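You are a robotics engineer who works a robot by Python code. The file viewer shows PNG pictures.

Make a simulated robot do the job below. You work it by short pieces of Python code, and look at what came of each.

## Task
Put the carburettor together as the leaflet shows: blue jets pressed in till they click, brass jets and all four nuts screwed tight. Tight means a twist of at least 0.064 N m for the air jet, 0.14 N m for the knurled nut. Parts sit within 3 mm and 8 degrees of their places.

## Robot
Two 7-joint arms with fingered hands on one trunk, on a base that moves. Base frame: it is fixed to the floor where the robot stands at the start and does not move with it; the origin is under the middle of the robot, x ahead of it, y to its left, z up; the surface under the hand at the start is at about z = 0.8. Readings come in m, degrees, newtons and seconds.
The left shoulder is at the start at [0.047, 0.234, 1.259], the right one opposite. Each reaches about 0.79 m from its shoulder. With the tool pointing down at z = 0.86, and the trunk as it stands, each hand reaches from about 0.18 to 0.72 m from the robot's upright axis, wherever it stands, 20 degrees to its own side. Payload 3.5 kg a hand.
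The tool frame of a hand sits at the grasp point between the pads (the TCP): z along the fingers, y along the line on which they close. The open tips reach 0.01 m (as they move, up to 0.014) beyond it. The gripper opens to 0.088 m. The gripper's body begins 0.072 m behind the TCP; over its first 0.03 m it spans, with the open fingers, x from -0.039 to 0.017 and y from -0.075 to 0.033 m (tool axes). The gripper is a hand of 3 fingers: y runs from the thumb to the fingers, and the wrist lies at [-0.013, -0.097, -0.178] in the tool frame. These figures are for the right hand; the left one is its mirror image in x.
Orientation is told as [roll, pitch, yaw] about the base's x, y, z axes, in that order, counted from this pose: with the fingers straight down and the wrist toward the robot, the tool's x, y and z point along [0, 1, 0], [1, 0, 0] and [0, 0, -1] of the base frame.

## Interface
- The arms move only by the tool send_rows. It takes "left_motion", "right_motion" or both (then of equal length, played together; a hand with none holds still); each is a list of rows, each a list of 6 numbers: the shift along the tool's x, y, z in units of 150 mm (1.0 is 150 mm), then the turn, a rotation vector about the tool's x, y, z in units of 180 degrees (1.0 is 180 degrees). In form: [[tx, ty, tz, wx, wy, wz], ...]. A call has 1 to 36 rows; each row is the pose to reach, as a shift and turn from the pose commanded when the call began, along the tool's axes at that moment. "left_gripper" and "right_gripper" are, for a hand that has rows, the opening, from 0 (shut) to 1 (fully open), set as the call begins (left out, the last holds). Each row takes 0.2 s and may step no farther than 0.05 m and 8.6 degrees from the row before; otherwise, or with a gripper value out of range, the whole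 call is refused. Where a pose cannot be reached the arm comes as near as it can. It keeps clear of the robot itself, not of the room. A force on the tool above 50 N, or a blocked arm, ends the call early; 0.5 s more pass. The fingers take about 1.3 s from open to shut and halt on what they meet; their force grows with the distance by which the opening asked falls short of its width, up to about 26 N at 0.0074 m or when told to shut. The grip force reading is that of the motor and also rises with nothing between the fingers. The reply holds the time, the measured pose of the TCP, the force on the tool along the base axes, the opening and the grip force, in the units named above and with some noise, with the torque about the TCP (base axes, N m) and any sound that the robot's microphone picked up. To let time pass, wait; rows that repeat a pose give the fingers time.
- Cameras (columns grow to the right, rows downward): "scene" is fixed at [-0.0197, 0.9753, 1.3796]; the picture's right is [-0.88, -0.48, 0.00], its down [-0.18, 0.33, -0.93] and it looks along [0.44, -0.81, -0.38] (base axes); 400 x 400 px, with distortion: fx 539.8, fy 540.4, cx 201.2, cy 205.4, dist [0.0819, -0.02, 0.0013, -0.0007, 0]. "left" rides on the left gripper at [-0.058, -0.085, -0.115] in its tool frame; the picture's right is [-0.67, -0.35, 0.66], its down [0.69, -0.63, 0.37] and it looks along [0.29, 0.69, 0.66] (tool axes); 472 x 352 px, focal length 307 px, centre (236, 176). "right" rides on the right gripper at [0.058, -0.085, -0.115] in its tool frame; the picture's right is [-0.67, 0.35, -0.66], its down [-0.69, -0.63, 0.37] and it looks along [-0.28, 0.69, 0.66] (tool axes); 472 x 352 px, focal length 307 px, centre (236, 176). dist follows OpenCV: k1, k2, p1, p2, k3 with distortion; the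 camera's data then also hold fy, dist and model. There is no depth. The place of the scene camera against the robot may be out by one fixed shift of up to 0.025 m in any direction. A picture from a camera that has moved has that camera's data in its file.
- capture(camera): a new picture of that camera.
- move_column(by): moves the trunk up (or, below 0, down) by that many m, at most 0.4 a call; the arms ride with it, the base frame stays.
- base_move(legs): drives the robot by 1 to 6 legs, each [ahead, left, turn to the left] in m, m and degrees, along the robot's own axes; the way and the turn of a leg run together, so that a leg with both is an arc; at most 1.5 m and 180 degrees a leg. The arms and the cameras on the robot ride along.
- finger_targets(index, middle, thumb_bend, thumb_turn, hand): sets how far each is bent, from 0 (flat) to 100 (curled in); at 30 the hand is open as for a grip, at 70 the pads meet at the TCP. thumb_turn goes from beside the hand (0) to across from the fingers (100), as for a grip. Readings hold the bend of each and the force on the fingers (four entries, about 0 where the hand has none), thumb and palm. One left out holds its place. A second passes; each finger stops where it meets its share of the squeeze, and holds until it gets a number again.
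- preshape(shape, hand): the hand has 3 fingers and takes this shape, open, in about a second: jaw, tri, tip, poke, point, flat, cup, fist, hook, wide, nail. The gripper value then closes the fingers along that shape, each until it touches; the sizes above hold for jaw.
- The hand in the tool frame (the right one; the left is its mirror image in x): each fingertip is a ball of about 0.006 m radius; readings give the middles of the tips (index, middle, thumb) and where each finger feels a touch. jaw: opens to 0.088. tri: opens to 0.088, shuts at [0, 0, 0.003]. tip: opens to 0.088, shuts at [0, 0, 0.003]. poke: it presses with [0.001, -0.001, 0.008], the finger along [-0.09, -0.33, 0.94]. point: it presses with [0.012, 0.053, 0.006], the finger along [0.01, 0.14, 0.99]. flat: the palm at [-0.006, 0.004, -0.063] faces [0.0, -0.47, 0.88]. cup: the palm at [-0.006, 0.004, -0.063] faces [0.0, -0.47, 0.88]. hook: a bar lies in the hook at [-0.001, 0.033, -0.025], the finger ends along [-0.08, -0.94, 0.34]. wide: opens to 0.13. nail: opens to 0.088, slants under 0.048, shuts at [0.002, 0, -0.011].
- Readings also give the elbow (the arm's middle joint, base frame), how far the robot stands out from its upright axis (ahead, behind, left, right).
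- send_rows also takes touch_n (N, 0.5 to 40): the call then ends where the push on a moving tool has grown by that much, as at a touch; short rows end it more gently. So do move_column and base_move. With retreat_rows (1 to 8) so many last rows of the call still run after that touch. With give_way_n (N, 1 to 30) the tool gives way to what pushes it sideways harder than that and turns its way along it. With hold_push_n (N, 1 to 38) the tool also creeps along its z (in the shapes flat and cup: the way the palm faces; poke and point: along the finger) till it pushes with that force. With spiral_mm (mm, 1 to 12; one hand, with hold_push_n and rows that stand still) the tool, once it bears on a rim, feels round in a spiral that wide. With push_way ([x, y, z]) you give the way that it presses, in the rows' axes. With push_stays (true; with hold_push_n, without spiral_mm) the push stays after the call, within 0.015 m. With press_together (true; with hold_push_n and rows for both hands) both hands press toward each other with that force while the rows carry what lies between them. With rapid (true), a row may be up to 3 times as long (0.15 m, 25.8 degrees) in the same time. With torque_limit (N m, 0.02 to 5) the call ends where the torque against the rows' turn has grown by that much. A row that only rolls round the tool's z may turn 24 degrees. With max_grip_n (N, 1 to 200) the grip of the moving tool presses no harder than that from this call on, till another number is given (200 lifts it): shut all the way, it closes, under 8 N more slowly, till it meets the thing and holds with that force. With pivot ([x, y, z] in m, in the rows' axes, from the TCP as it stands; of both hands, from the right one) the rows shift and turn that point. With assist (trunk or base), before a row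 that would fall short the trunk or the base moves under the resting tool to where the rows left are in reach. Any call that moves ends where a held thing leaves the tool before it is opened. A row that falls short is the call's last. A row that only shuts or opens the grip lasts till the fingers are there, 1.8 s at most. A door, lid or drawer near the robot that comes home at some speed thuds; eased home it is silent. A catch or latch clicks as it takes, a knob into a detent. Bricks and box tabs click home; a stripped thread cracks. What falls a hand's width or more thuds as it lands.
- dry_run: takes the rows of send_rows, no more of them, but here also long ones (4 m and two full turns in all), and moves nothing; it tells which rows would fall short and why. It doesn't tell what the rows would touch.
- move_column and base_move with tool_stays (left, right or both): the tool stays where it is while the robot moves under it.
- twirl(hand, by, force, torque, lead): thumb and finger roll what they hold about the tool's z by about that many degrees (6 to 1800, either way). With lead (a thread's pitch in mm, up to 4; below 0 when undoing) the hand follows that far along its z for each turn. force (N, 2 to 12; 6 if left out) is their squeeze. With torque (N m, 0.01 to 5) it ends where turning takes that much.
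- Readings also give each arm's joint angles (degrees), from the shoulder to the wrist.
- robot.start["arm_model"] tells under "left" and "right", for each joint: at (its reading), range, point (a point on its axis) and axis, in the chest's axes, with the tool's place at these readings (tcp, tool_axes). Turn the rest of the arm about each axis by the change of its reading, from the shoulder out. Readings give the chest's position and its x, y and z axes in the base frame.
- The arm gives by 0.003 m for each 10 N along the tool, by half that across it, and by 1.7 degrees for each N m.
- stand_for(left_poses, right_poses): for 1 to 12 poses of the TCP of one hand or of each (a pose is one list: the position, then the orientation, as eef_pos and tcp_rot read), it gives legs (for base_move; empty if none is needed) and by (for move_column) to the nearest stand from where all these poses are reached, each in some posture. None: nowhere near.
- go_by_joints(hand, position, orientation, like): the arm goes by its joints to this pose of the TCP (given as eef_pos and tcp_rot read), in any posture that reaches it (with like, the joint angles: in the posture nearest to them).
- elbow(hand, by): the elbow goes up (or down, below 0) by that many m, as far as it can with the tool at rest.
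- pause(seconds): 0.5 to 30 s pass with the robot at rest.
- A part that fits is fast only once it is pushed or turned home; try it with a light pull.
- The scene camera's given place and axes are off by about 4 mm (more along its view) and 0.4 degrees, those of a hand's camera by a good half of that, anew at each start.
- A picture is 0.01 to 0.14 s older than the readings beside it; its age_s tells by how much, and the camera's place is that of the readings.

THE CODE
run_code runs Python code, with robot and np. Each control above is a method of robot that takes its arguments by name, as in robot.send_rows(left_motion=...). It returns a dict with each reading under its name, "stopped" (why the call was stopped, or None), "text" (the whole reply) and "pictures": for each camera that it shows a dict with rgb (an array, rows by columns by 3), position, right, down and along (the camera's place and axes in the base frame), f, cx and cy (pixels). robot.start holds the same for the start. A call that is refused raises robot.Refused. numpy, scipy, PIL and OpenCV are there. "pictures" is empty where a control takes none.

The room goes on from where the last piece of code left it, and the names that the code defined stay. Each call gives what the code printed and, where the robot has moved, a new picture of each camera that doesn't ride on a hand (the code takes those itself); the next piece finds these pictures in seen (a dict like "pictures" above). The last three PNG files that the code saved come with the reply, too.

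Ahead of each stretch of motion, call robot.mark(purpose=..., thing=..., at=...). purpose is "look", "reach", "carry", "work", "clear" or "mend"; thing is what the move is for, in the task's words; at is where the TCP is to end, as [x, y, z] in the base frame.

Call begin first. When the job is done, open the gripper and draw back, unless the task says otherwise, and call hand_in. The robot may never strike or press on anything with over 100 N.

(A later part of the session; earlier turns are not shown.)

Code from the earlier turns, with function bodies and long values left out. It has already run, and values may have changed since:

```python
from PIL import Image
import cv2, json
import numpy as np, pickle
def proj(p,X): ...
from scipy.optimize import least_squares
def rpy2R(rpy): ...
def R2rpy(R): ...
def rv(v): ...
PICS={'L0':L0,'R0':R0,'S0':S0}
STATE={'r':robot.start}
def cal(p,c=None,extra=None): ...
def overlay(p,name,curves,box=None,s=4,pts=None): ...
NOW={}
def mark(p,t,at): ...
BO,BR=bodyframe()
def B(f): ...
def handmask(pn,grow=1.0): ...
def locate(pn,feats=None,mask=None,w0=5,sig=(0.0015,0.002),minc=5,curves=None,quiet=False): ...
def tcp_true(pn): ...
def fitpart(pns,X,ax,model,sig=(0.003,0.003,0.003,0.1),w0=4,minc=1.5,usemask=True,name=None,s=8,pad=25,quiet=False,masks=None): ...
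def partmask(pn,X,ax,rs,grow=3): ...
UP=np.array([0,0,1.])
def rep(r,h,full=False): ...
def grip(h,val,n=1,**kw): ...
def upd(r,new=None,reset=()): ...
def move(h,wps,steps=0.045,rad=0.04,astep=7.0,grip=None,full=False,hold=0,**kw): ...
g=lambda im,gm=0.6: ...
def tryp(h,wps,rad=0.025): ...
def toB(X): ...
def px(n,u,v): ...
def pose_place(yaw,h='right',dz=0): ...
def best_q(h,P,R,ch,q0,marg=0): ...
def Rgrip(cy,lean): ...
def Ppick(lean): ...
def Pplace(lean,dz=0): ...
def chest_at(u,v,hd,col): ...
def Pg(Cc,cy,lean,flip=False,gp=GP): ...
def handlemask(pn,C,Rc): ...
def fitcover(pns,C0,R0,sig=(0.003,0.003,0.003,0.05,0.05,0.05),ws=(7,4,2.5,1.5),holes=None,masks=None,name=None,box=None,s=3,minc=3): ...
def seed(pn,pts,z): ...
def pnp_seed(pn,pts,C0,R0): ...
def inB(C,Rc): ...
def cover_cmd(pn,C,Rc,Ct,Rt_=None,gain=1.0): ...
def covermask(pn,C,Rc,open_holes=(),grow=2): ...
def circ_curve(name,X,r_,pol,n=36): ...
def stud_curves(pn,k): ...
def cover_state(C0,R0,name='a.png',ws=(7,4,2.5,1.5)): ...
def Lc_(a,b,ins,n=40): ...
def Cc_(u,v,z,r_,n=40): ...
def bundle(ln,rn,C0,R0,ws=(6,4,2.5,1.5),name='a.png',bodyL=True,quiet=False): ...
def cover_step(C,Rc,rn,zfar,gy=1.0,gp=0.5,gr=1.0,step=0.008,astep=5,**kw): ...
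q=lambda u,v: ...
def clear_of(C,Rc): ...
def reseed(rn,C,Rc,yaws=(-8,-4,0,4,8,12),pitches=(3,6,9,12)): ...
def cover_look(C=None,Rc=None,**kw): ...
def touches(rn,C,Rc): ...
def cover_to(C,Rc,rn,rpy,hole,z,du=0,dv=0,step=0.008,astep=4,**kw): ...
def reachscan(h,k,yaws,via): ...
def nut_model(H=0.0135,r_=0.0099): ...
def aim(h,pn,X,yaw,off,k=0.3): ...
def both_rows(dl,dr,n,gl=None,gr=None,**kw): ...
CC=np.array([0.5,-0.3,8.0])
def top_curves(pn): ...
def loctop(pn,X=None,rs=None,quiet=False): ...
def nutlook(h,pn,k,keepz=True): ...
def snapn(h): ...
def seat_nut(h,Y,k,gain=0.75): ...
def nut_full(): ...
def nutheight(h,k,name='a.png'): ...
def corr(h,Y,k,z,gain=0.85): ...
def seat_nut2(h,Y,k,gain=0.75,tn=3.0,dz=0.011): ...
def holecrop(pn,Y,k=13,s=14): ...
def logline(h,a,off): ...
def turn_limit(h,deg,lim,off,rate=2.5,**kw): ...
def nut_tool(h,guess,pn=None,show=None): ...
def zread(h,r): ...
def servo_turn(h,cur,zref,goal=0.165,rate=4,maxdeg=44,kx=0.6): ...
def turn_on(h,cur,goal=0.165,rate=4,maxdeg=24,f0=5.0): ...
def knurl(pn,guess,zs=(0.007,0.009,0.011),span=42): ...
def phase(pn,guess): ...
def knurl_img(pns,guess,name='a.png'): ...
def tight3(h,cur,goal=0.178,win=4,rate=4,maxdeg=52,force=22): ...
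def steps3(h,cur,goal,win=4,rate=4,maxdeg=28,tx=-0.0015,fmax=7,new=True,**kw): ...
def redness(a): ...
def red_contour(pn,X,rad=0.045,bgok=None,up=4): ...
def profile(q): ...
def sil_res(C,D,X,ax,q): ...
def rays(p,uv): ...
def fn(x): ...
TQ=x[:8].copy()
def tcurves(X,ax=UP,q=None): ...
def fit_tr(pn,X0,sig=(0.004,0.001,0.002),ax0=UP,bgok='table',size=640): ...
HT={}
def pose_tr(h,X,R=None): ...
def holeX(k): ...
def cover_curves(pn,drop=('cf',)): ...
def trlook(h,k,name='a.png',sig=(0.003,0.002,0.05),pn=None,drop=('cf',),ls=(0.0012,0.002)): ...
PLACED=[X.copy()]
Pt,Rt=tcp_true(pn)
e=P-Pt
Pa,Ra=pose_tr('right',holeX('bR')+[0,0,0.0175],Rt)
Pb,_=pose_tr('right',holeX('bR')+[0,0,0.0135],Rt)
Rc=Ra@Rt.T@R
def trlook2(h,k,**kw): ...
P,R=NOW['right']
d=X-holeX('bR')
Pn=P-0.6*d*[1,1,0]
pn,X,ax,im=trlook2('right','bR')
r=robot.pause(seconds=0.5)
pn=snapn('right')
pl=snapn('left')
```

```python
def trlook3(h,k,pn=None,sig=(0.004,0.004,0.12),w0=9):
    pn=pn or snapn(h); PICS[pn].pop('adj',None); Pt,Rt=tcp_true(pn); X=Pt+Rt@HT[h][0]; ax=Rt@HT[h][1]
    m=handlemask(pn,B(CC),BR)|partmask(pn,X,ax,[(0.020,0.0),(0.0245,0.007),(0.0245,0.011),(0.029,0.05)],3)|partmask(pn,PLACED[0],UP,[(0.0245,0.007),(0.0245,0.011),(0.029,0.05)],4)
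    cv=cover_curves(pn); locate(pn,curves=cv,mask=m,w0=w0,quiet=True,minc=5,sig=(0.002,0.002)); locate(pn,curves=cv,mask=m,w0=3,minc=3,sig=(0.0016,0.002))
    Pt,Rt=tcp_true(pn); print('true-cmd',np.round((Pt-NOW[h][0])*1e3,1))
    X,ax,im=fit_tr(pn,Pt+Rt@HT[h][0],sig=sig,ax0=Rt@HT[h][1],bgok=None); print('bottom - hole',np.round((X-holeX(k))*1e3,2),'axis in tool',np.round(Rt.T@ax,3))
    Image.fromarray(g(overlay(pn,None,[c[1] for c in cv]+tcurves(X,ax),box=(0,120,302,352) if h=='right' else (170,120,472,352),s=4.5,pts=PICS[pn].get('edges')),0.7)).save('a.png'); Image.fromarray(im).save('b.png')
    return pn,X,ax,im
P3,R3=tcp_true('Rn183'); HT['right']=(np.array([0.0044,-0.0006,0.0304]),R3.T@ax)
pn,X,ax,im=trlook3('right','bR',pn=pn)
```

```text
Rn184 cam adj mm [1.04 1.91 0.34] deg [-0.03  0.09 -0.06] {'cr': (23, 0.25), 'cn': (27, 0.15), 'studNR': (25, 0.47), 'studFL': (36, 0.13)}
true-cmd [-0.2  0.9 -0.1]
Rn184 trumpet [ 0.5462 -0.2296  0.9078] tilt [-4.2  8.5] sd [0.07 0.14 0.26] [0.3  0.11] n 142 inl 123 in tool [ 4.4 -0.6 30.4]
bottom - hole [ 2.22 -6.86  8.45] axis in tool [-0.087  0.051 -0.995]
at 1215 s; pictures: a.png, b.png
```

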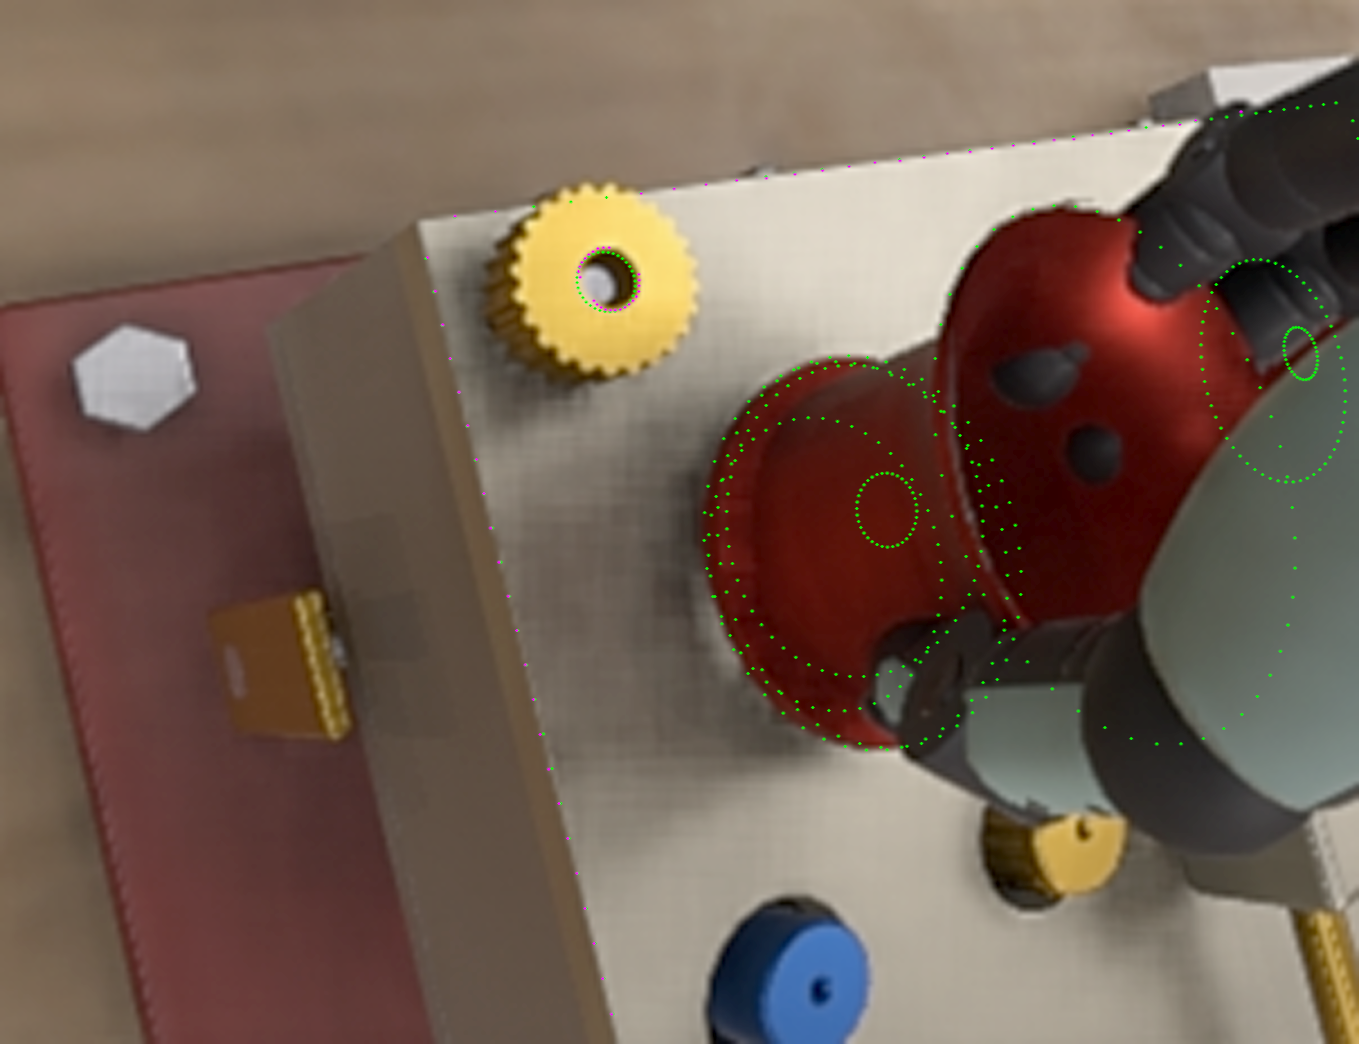

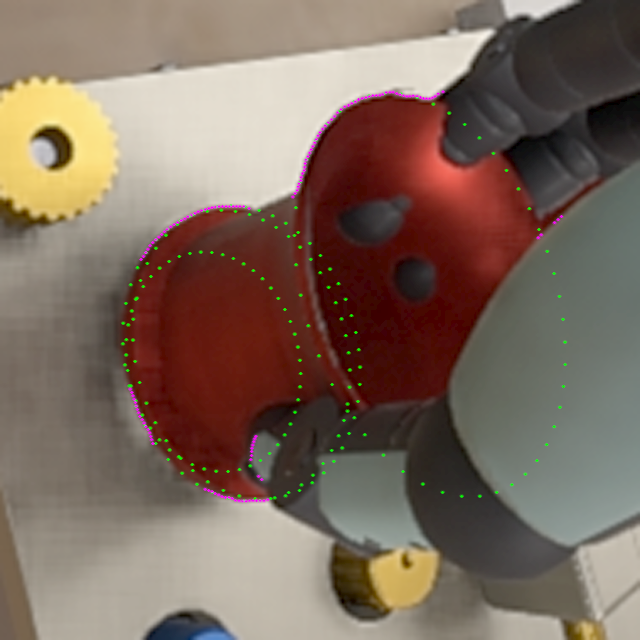

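```python
Pt,Rt=tcp_true(pn); HT['right']=(Rt.T@(X-Pt),Rt.T@ax); P,R=NOW['right']; e=P-Pt
Pa,Ra=pose_tr('right',holeX('bR')+[0,0,0.019],Rt); Pb,_=pose_tr('right',holeX('bR')+[0,0,0.015],Rt); Rc=Ra@Rt.T@R
print(Pb,R2rpy(Rc))
mark('mend','red trumpet',Pb+0.7*e)
r=move('right',[(P+[0,0,0.007],R),(Pa+0.7*e,Rc),(Pb+0.7*e,Rc)],[0.004,0.015,0.003],rad=0.002,astep=5,full=True,max_grip_n=5)
pn,X,ax,im=trlook3('right','bR',sig=(0.003,0.003,0.06))
```

```text
[ 0.546  -0.2229  0.945 ] [ -5.0726  -2.9247 112.0916]
t 1217.2 stop None | right cmd [ 0.5457 -0.2233  0.9449] rpy [ -5.   -2.9 112.1] meas-cmd [-1.4  1.  -0.7] F [-0.9, -0.3, 0.2] M [0.01, -0.01, 0.0] open 0.0305 gf 5.0 ff [3.6, 0.5, 0.0, 0.0, 3.9, 0.0]
   q [  54.   41.  -34.  117.  127. -104.  -12.] elbow [0.4404, -0.5407, 0.9965] tips [[0.0064, 0.0211, 0.003], [-0.0095, 0.0201, 0.0022], [0.0, -0.0207, 0.0023]] bend [56.0, 58.0, 56.0, 100.0]
   > right_touch: [[0.0061, 0.02, 0.0029], [-0.0056, 0.0181, 0.0076], [-0.0005, -0.0193, 0.0007]]
Rn186 cam adj mm [2.56 1.06 0.32] deg [-0.03  0.06 -0.09] {'bR': (13, 0.6), 'cr': (20, 0.24), 'cn': (21, 0.15), 'studNR': (33, 0.68), 'studFL': (36, 0.11)}
true-cmd [-0.5  1.4 -0.5]
Rn186 trumpet [ 0.5423 -0.222   0.9138] tilt [ 1.1 -0.4] sd [0.06 0.18 0.29] [0.43 0.11] n 123 inl 101 in tool [ 5.2 -0.4 30.2]
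bottom - hole [-1.75  0.74 14.51] axis in tool [-0.095  0.034 -0.995]
at 1217 s; pictures: scene, a.png, b.png
```

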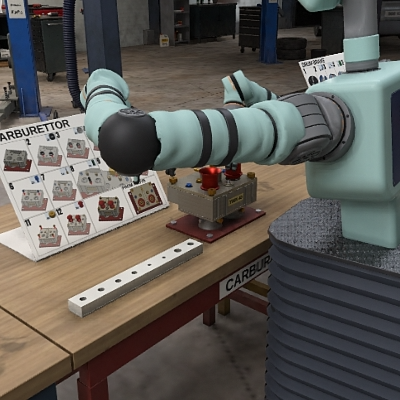

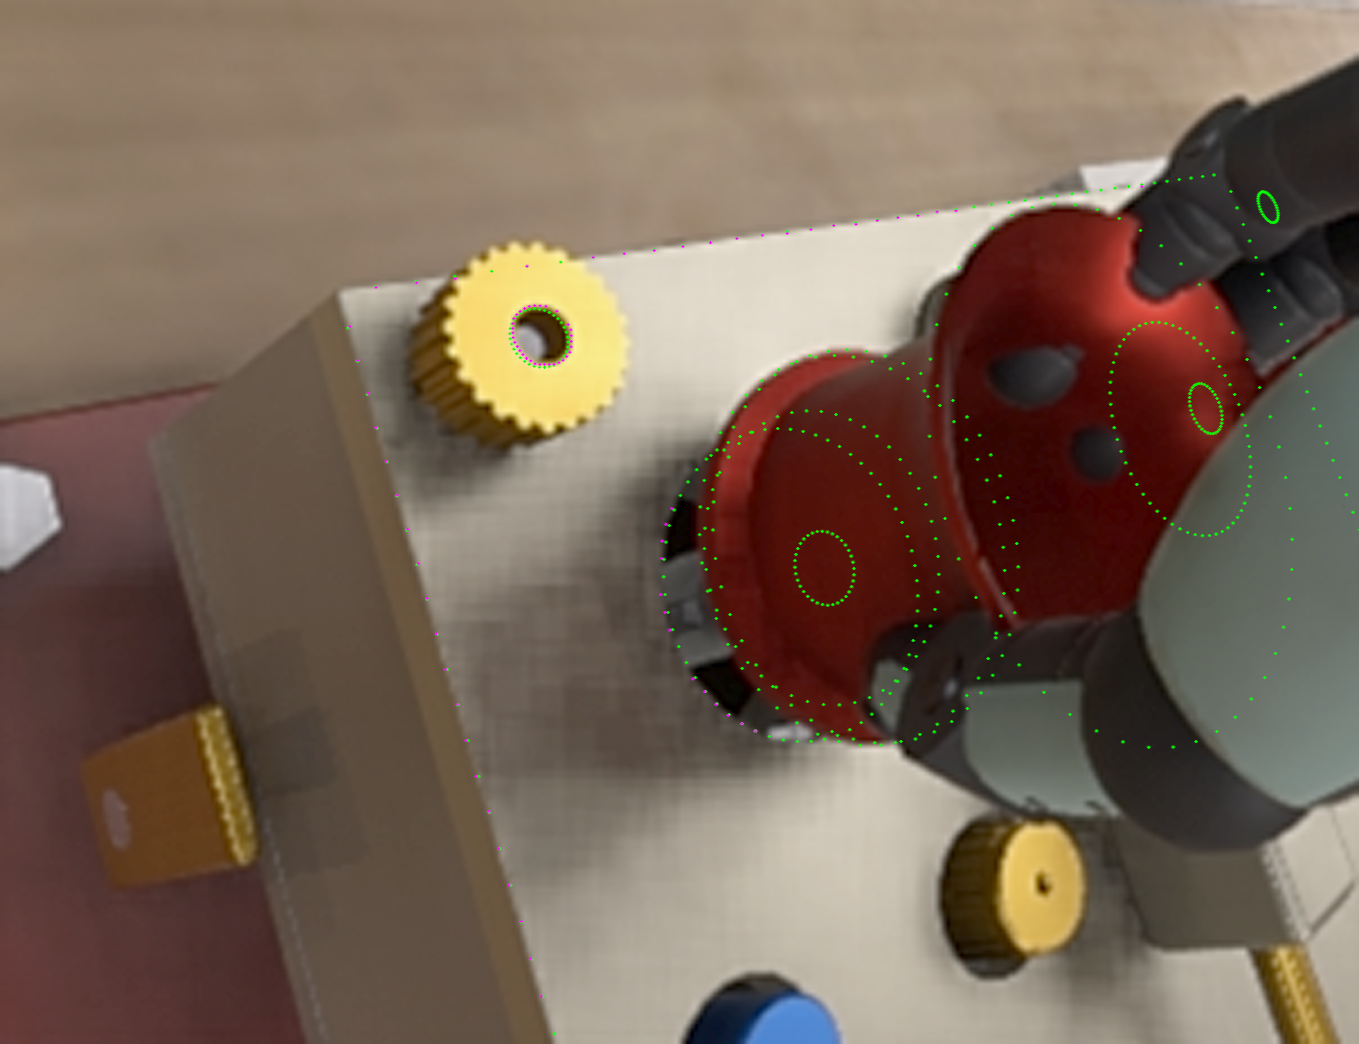

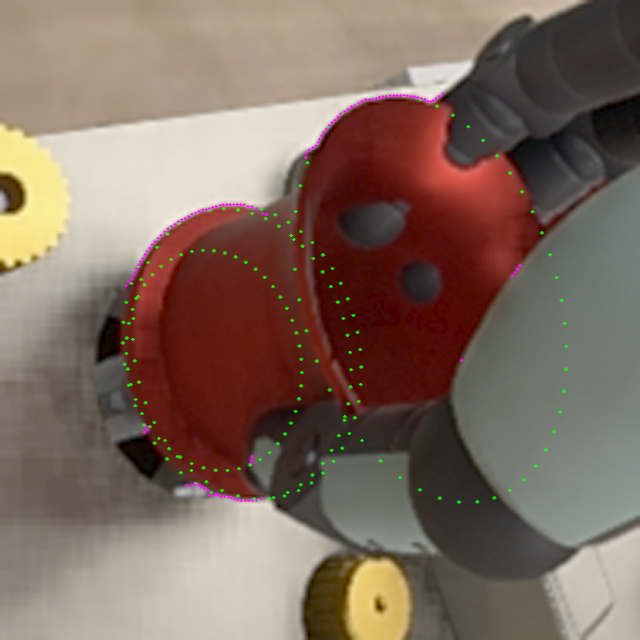

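```python
Pt,Rt=tcp_true(pn); HT['right']=(Rt.T@(X-Pt),Rt.T@ax); P,R=NOW['right']; d=X-holeX('bR')
Pn=P-0.65*d*[1,1,0]+[0,0,0.011-d[2]]
mark('carry','red trumpet',Pn)
r=move('right',[(Pn,R)],0.002)
pn,X,ax,im=trlook3('right','bR',sig=(0.002,0.001,0.03))
```

```text
t 1218.1 stop None | right cmd [ 0.5465 -0.2238  0.9412] rpy [ -4.9  -2.9 112.1] meas-cmd [-1.6 -0.2 -0.8] F [0.8, -0.5, 0.2] M [0.03, -0.02, 0.0] open 0.0289 gf 5.0 ff [4.1, 0.2, 0.0, 0.0, 4.3, 0.0]
   > right_touch: [[0.0056, 0.0274, -0.0098], -, [0.0001, -0.019, 0.0004]]
Rn187 cam adj mm [2.53 1.27 0.74] deg [ 0.07 -0.05  0.  ] {'cr': (20, 0.67), 'cn': (27, 0.59), 'studNR': (36, 0.19), 'studFL': (36, 0.09)}
true-cmd [-0.1  0.7 -0.5]
Rn187 trumpet [ 0.5439 -0.2229  0.9103] tilt [ 0.7 -1.3] sd [0.07 0.19 0.3 ] [0.36 0.12] n 137 inl 104 in tool [ 4.8 -0.4 30.2]
bottom - hole [-0.1  -0.22 10.94] axis in tool [-0.086  0.024 -0.996]
at 1218 s; pictures: scene, a.png, b.png
```

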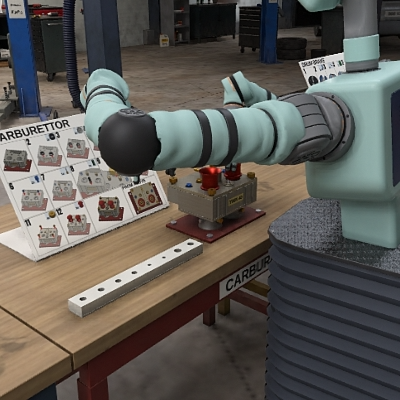

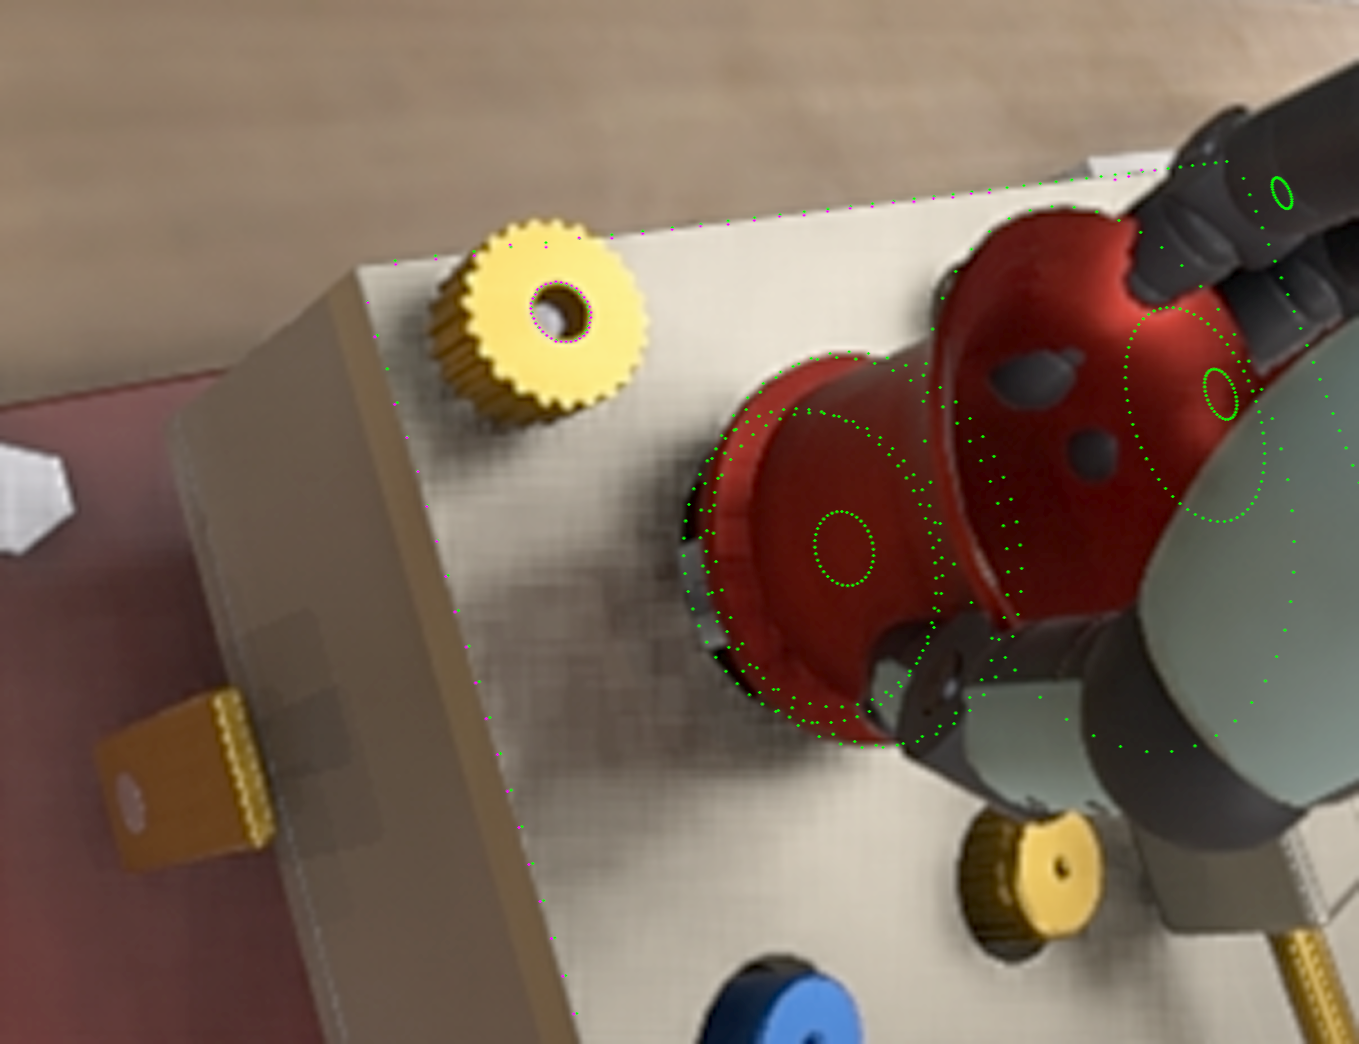

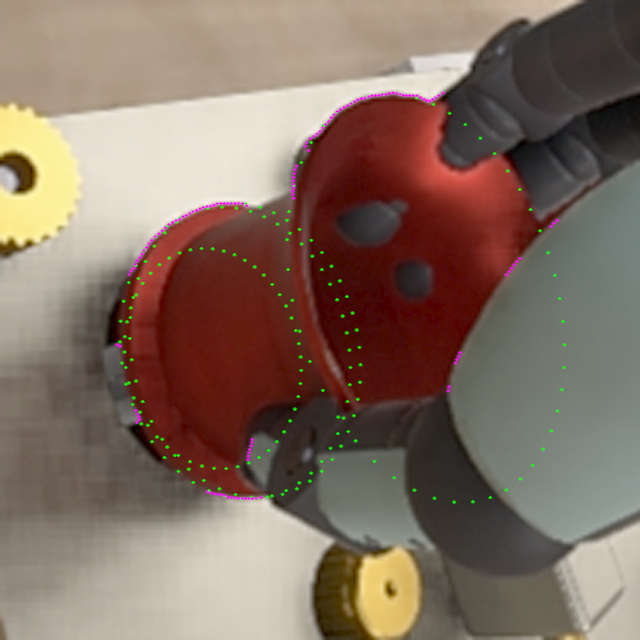

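```python
Pt,Rt=tcp_true(pn); HT['right']=(Rt.T@(X-Pt),Rt.T@ax); P,R=NOW['right']
mark('carry','red trumpet',P+[0,0,-0.009])
r=move('right',[(P+[0,0.0002,-0.0095],R)],0.002,touch_n=2.5,full=True)
pn,X,ax,im=trlook3('right','bR',sig=(0.003,0.003,0.06))
```

```text
t 1220.0 stop stopped in row 5 (right hand): the force on the tool changed by as much as was asked; the commanded pose now lies on the row's line, as far along as the tool got | right cmd [ 0.5456 -0.2239  0.9313] rpy [ -4.8  -2.8 112.1] meas-cmd [0. 0. 0.] F [-0.4, 0.0, 2.0] M [-0.01, -0.05, 0.0] open 0.0293 gf 4.4 ff [4.0, 0.1, 0.1, 0.1, 4.1, 0.0]
   q [  53.   40.  -34.  117.  126. -104.  -13.] elbow [0.4349, -0.54, 0.9895] tips [[0.0052, 0.0212, 0.0042], [-0.0091, 0.0197, 0.0038], [0.0, -0.0207, 0.0023]] bend [56.0, 57.0, 56.0, 100.0]
   > right_touch: [[0.0062, 0.0267, -0.0113], -, [0.0001, -0.0191, 0.0]]
   > stopped in row 5 (right hand): the force on the tool changed by as much as was asked; the commanded pose now lies on the row's line, as far along as the tool got
Rn188 cam adj mm [ 2.18  1.33 -0.27] deg [0.04 0.1  0.03] {'cr': (16, 0.74), 'cn': (29, 0.26), 'studNR': (36, 0.34), 'studFL': (36, 0.12)}
true-cmd [0.9 0.3 0.1]
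Rn188 trumpet [ 0.544  -0.2236  0.9013] tilt [ 0.2 -0.6] sd [0.06 0.17 0.26] [0.29 0.11] n 150 inl 128 in tool [ 4.7 -0.5 29.9]
bottom - hole [ 0.   -0.88  1.93] axis in tool [-0.081  0.037 -0.996]
at 1220 s; pictures: scene, a.png, b.png
```

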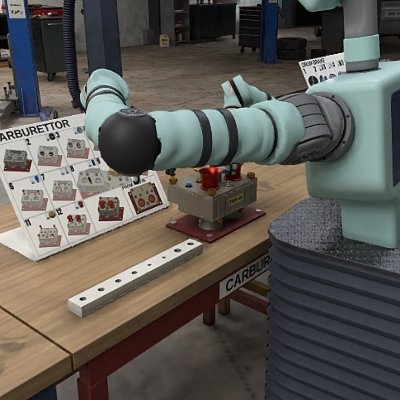

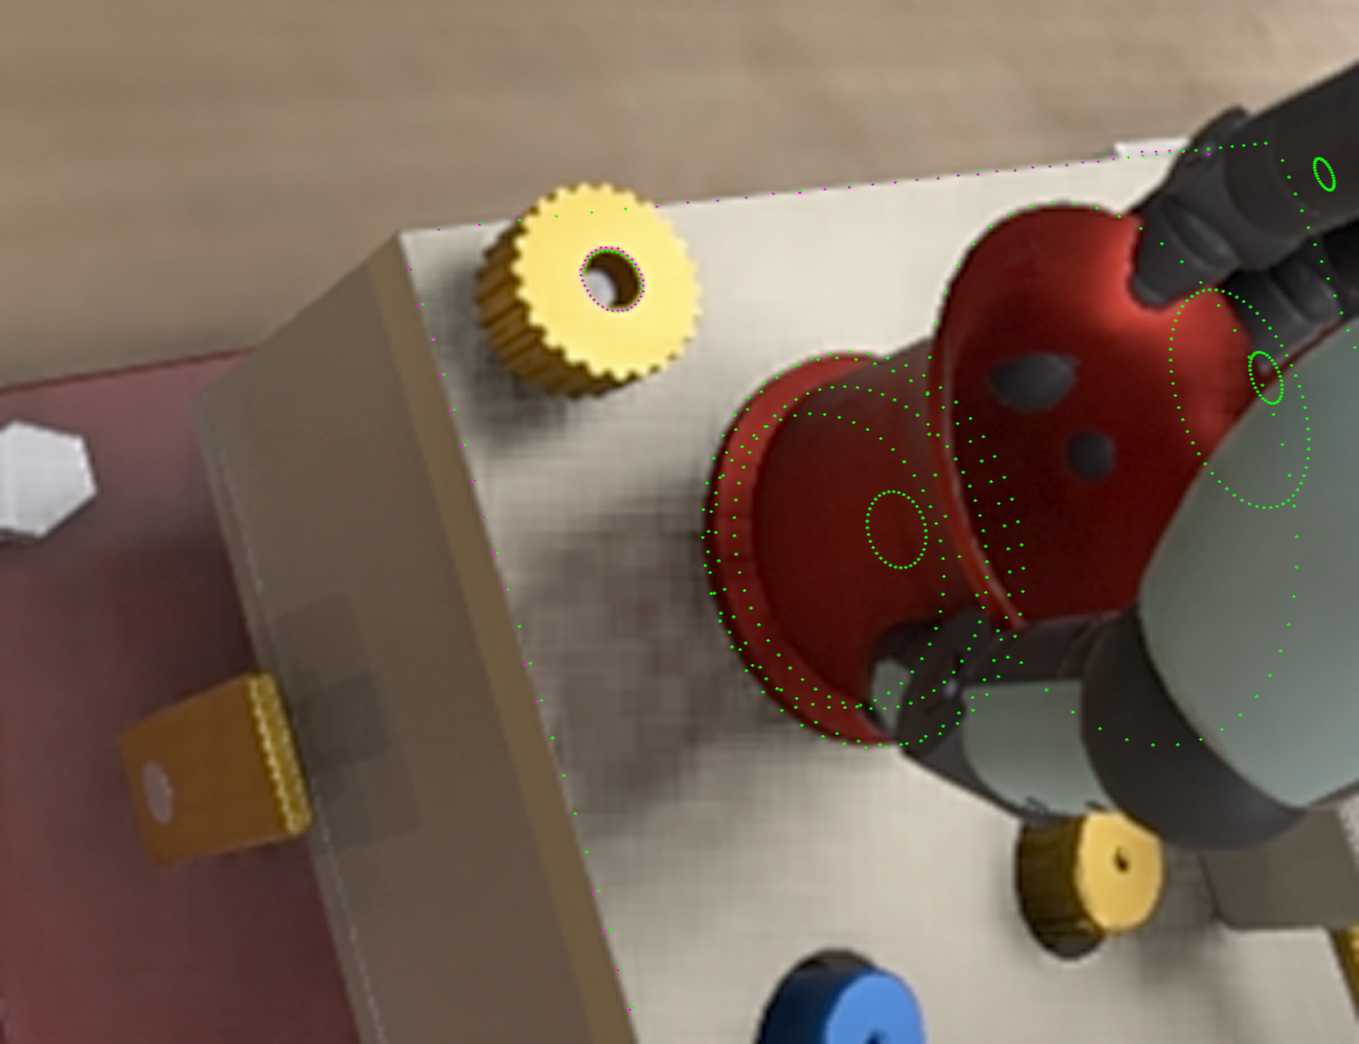

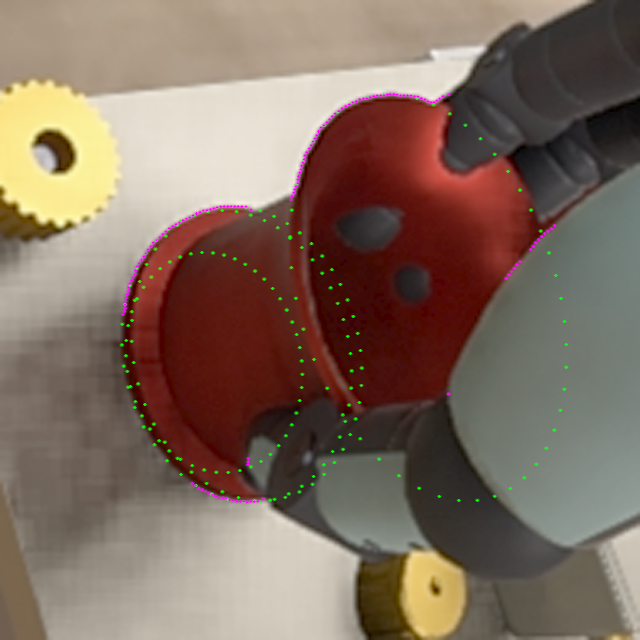

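```python
Pt,Rt=tcp_true(pn); HT['right']=(Rt.T@(X-Pt),Rt.T@ax); P,R=NOW['right']
mark('clear','red trumpet',P+[0,0,0.04])
r=grip('right',0.82,2); upd(r,reset=['right'])
pn,X,ax,im=trlook3('right','bR',sig=(0.003,0.003,0.06))
Pt,Rt=tcp_true(pn)
for t in r['right_fingertips']:
    q=Pt+Rt@np.array(t); print(np.round(toB(q),1),'from R axis',round(np.hypot(*(q-X)[:2])*1e3,1),'from L axis',round(np.hypot(*(q-PLACED[0])[:2])*1e3,1))
```

```text
t 1221.8 stop None | right cmd [ 0.5456 -0.2239  0.9313] rpy [ -4.8  -2.8 112.1] meas-cmd [ 0.1  0.1 -0.4] F [-0.1, 0.7, 0.0] M [0.03, -0.01, -0.01] open 0.0715 gf 0.0 ff [0.1, 0.0, 0.1, 0.0, 0.1, 0.0]
   q [  53.   40.  -34.  117.  126. -104.  -14.] elbow [0.4349, -0.54, 0.9895] tips [[0.0044, 0.0416, 0.0037], [-0.0095, 0.0416, 0.0028], [-0.0007, -0.0433, 0.0017]] bend [37.0, 37.0, 38.0, 98.0]
   > right_mean force: [-0.11, 0.11, 0.62]
Rn189 cam adj mm [ 2.27  1.29 -0.3 ] deg [0.03 0.14 0.03] {'cr': (8, 0.57), 'cn': (29, 0.16), 'studNR': (36, 0.2), 'studFL': (36, 0.08)}
true-cmd [0.9 0.2 0. ]
Rn189 trumpet [ 0.5441 -0.2236  0.9011] tilt [ 0.2 -0.4] sd [0.06 0.14 0.2 ] [0.2  0.09] n 191 inl 143 in tool [ 4.8 -0.5 29.5]
bottom - hole [ 0.04 -0.93  1.77] axis in tool [-0.081  0.042 -0.996]
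[-70.6 -13.4  29.6] from R axis 40.8 from L axis 63.6
[-59.1  -5.8  31.6] from R axis 42.4 from L axis 52.7
[-18.9 -81.   27.8] from R axis 44.2 from L axis 129.1
at 1222 s; pictures: scene, a.png, b.png
```

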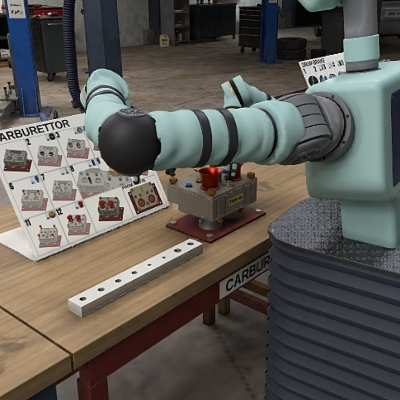

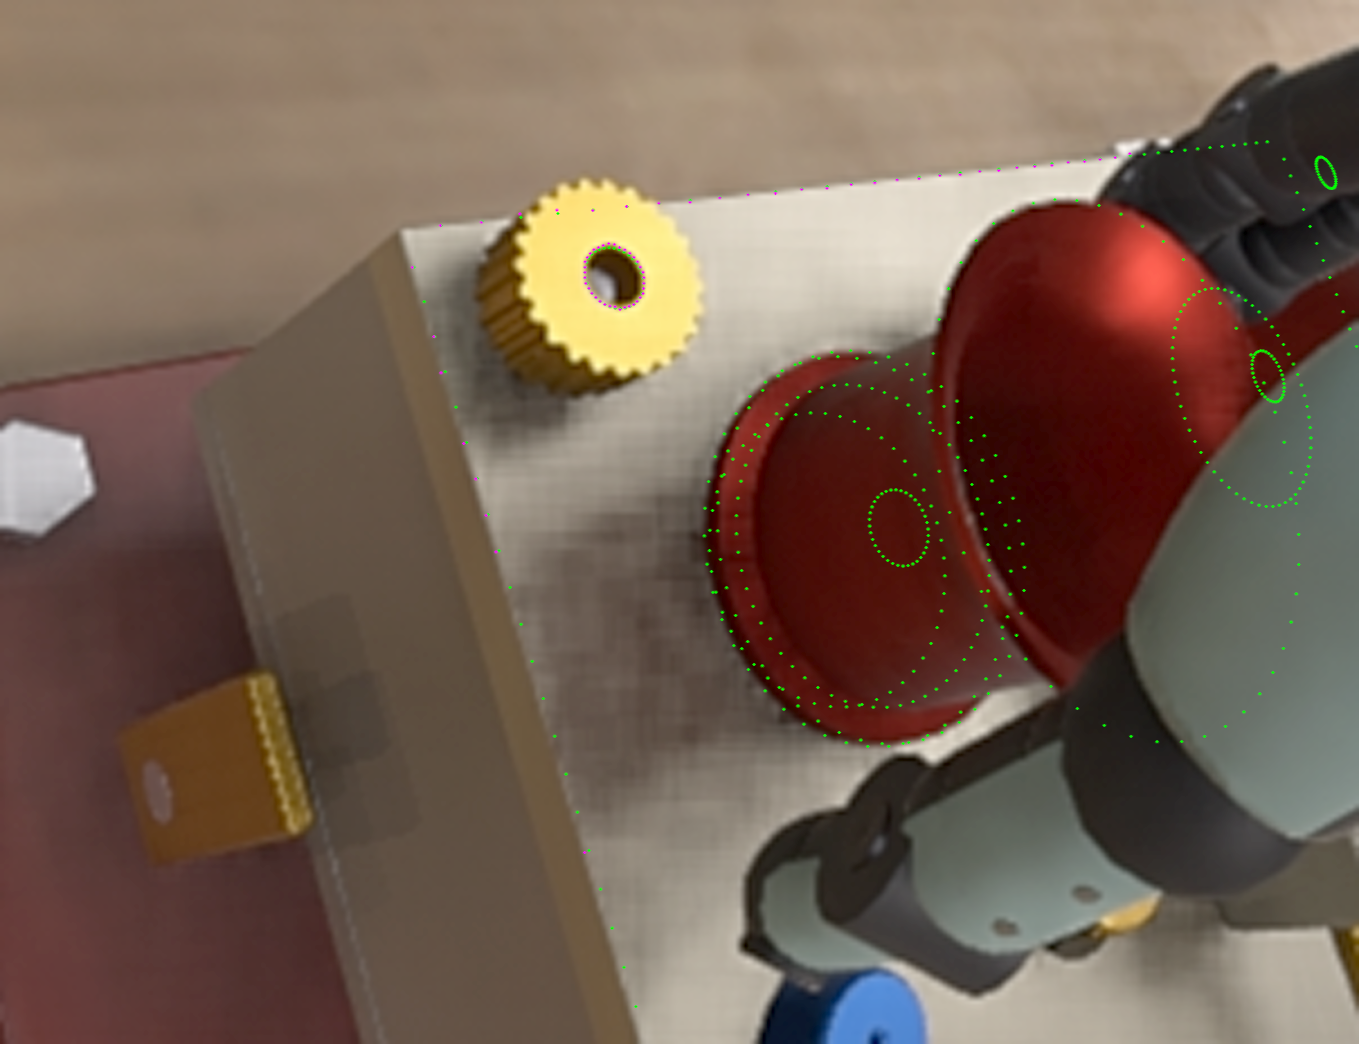

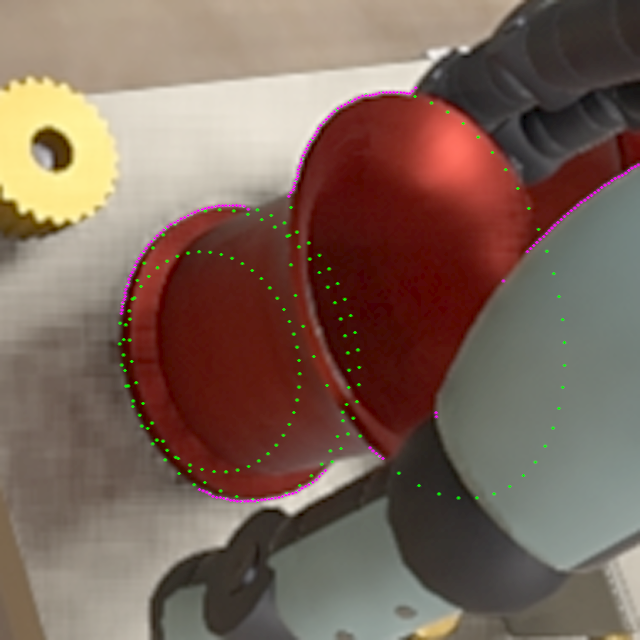

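```python
p0=cal(pn); Pt,Rt=tcp_true(pn); m=cv2.dilate(handmask(pn).astype(np.uint8),np.ones((9,9)))>0
pts=np.array([B((u,v,z)) for u in (-90,-47,0,55) for v in (-88,-45,0,45,88) for z in (8,50)])
best=[]
for x_ in (0.50,0.54,0.58):
  for y_ in (-0.36,-0.40,-0.44):
    for z_ in (1.0,1.04):
      for yaw in (20,35,50,65,80,95,110):
        Rn=rpy2R([0,0,yaw]); Pn=np.array([x_,y_,z_]); q=(pts-Pn)@Rn@Rt.T+Pt; uv=proj(p0,q); ok=(uv[:,0]>0)&(uv[:,0]<471)&(uv[:,1]>0)&(uv[:,1]<351)
        vis=ok.copy(); vis[ok]=~m[uv[ok,1].astype(int),uv[ok,0].astype(int)]; best.append((round(vis.mean(),2),x_,y_,z_,yaw))
best.sort(reverse=True); print(best[:25])
```

```text
[(np.float64(0.98), 0.58, -0.36, 1.04, 65), (np.float64(0.98), 0.58, -0.44, 1.04, 80), (np.float64(0.95), 0.58, -0.4, 1.04, 65), (np.float64(0.95), 0.54, -0.36, 1.04, 50), (np.float64(0.95), 0.54, -0.4, 1.04, 65), (np.float64(0.95), 0.54, -0.44, 1.04, 65), (np.float64(0.92), 0.58, -0.4, 1.04, 80), (np.float64(0.92), 0.54, -0.36, 1.04, 65), (np.float64(0.92), 0.5, -0.44, 1.04, 65), (np.float64(0.9), 0.58, -0.36, 1.04, 80), (np.float64(0.9), 0.58, -0.44, 1.0, 80), (np.float64(0.9), 0.54, -0.4, 1.04, 50), (np.float64(0.9), 0.5, -0.36, 1.04, 50), (np.float64(0.9), 0.5, -0.36, 1.04, 35), (np.float64(0.9), 0.5, -0.44, 1.0, 65), (np.float64(0.88), 0.58, -0.36, 1.0, 80), (np.float64(0.88), 0.58, -0.4, 1.0, 80), (np.float64(0.88), 0.54, -0.36, 1.04, 35), (np.float64(0.88), 0.54, -0.36, 1.0, 65), (np.float64(0.88), 0.54, -0.44, 1.0, 80), (np.float64(0.88), 0.5, -0.4, 1.04, 65), (np.float64(0.88), 0.5, -0.4, 1.04, 50), (np.float64(0.85), 0.58, -0.36, 1.04, 50), (np.float64(0.85), 0.58, -0.36, 1.0, 65), (np.float64(0.85), 0.54, -0.36, 1.0, 50)]
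at 1222 s; pictures: none, as the robot has not moved
```

```python
P,R=NOW['right']; RESTR=np.array([0.58,-0.40,1.04])
W=[(P+[0,0,0.06],R),(RESTR,70)]
print(tryp('right',W))
mark('clear','red trumpet',RESTR)
r=move('right',W,[0.014,0.04],rad=0.015,astep=7.4,full=True)
upd(r,reset=['right'])
pr=snapn('right'); cv=cover_curves(pr)
XRf=X.copy()
m=handlemask(pr,B(CC),BR)
for Y in (PLACED[0],XRf): m=m|partmask(pr,Y,UP,[(0.0245,0.007),(0.0245,0.011),(0.029,0.05)],3)
locate(pr,curves=cv,mask=m,w0=6,minc=4,sig=(0.002,0.002))
Image.fromarray(g(overlay(pr,None,[],s=3),0.75)).save('a.png')
uv=proj(cal(pr),B((-20,0,15)))[0]
Image.fromarray(g(overlay(pr,None,tcurves(PLACED[0])[1:]+tcurves(XRf)[1:],box=(uv[0]-105,uv[1]-105,uv[0]+105,uv[1]+105),s=6),0.7)).save('b.png')
```

```text
(6, 'every row is in reach')
t 1225.7 stop None | right cmd [ 0.5799 -0.3994  1.0405] rpy [ 0.  -0.1 70. ] meas-cmd [-0.3  1.5  1.2] F [0.5, 0.7, 0.1] M [-0.01, -0.03, 0.0] open 0.0715 gf 0.0 ff [0.0, 0.0, 0.1, 0.0, 0.0, 0.0]
   q [ 49.  73. -15. 117. 137. -98.   6.] elbow [0.3472, -0.6518, 1.0987] tips [[0.0044, 0.0416, 0.0037], [-0.0095, 0.0416, 0.0028], [-0.0007, -0.0433, 0.0017]] bend [37.0, 37.0, 38.0, 98.0]
Rn190 cam adj mm [ 2.09 -0.11  0.71] deg [-0.11  0.06 -0.03] {'cl': (18, 0.18), 'cr': (36, 0.24), 'cn': (35, 0.12), 'studNL': (18, 0.19), 'studNR': (31, 0.14), 'studFL': (36, 0.08), 'studFR': (36, 0.09)}
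at 1226 s; pictures: scene, a.png, b.png
```

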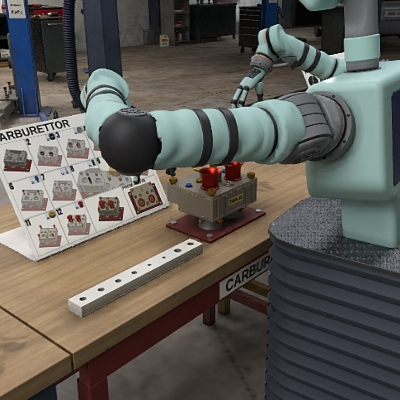

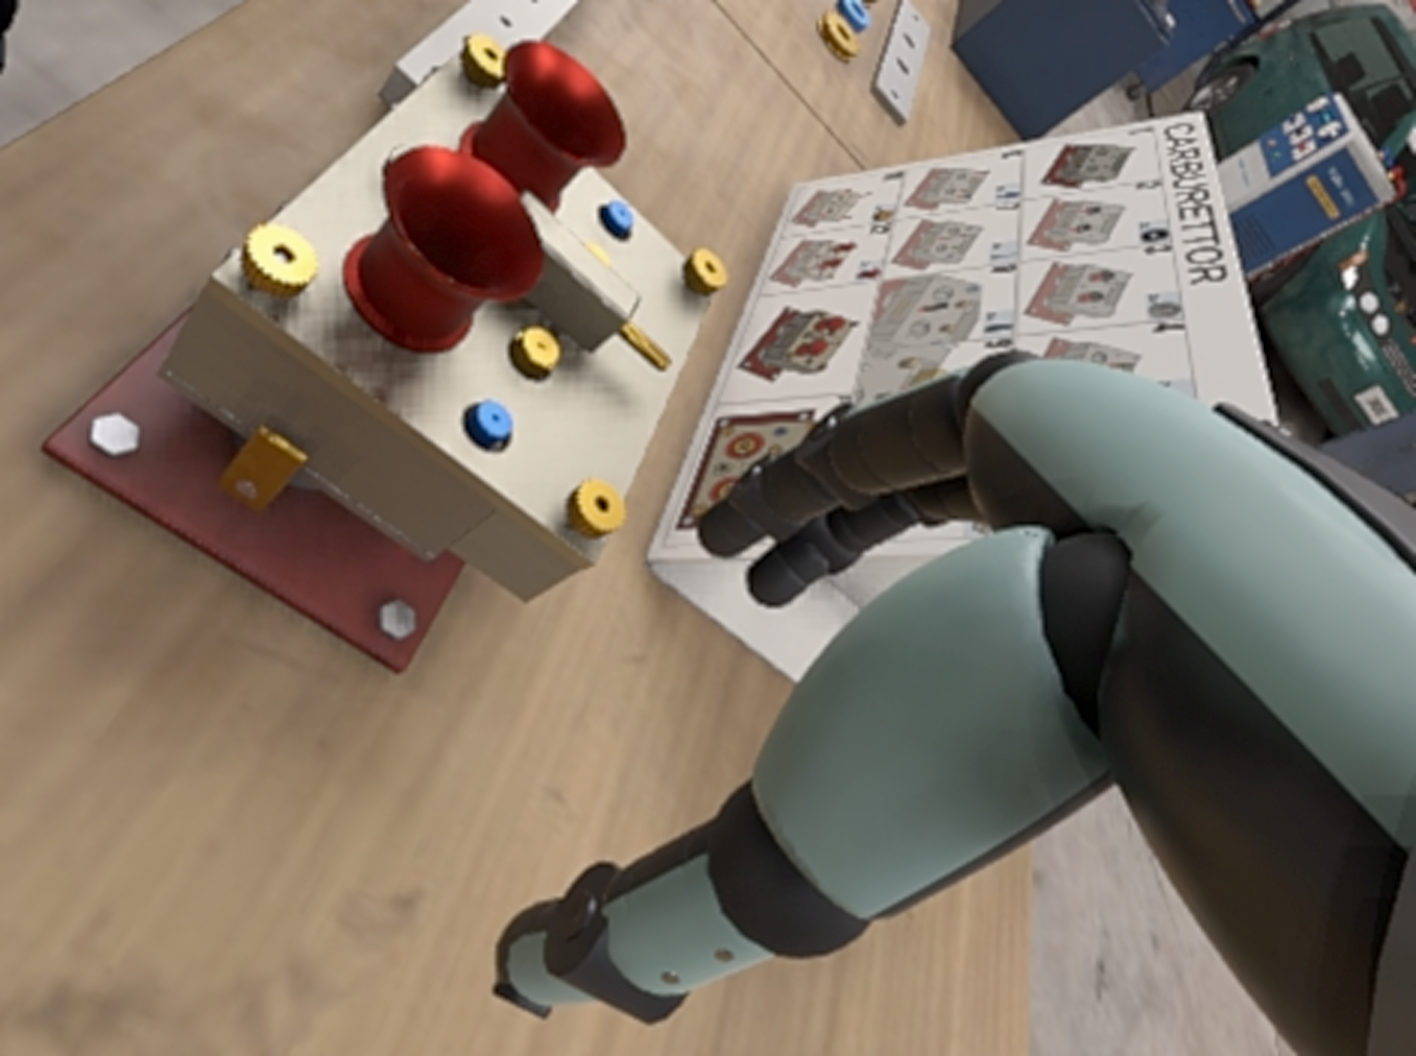

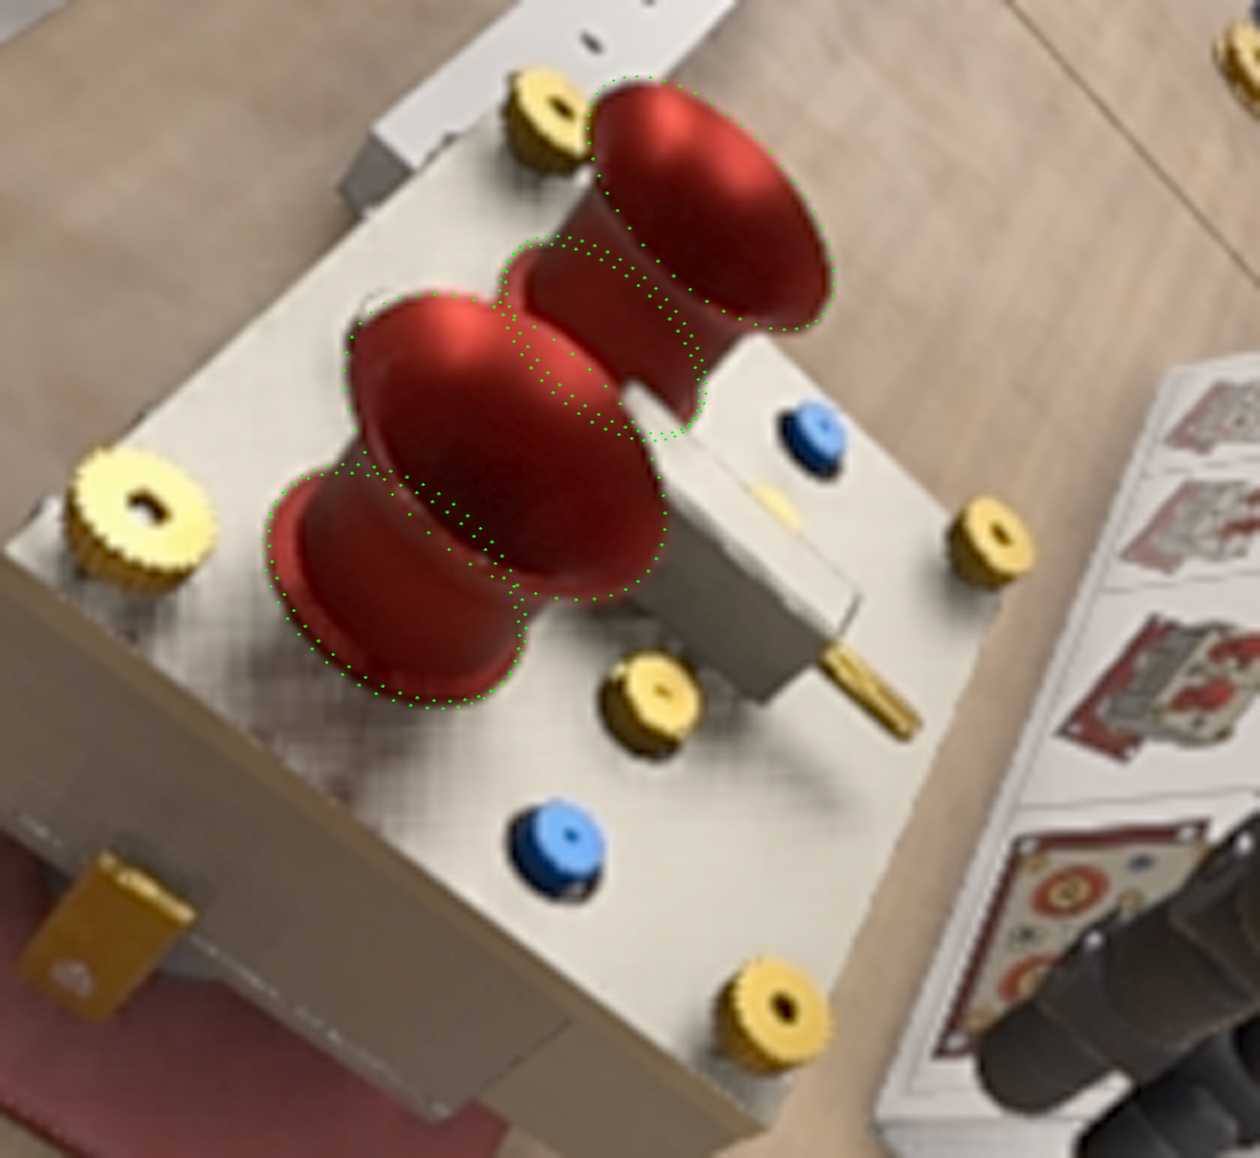

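```python
for nm,Y,k in (('L',PLACED[0],'bL'),('R',XRf,'bR')):
    p=cal(pr); uv=red_contour(pr,B((-47,0,0)),rad=0.11,bgok=None); C=p['position']; D=rays(p,uv); sc=p['f']/np.linalg.norm(C-Y)
    sp=np.array([0.001,0.001,0.003,0.03,0.03]); pose=lambda x:(Y+x[:3]*sp[:3],rv([x[3]*sp[3],x[4]*sp[4],0])@UP)
    keep=abs(sil_res(C,D,Y,UP,TQ)*sc)<2.5
    def f(x):
        e=sil_res(C,D[keep],*pose(x),TQ)*sc/0.4; return np.r_[np.sign(e)*np.sqrt(np.log1p(e*e)+1e-12),x]
    x=least_squares(f,np.zeros(5)+1e-6).x; Z,a_=pose(x); print('trumpet',nm,'offset mm',np.round((Z-holeX(k))*1e3,1),'tilt',np.round(np.degrees(a_[:2]),1),keep.sum())
for k in ('studNL','studNR','studFL','studFR'):
    Y,ax_=fitpart([pr],B(k)+[0,0,0.008],UP,nut_model(),sig=(0.0002,0.0002,0.003,0.002),w0=3,usemask=False,quiet=True); print(k,np.round((Y-B(k))*1e3,1))
for q in ('Rn67','Rn69'):
    Pt,Rt=tcp_true(q); knurl_img([q],Rt.T@(B('studFR')+[0,0,0.0078]-Pt),'c.png')
import os; os.remove('c.png')
r=STATE['r']; print(r['left_opening'],r['right_opening'],r['left_eef_pos'],r['right_eef_pos'])
```

```text
trumpet L offset mm [0.6 0.5 1.6] tilt [ 0. -1.] 133
trumpet R offset mm [ 0.  -1.6  2.9] tilt [ 0.  -0.2] 139
studNL [-0.1  0.   7.8]
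studNR [-0.1 -0.   7.9]
studFL [-0.1  0.   7.8]
studFR [-0.   0.   7.7]
Rn67 yaw 70.4 amp 2.71 nut angle mod 15 10.3
Rn69 yaw 22.4 amp 3.35 nut angle mod 15 6.3
0.0705 0.0715 [0.5845, 0.073, 1.0014] [0.5809, -0.3975, 1.0418]
at 1226 s; pictures: none, as the robot has not moved
```

Request:
hand_in()

```text
Handed in.
```

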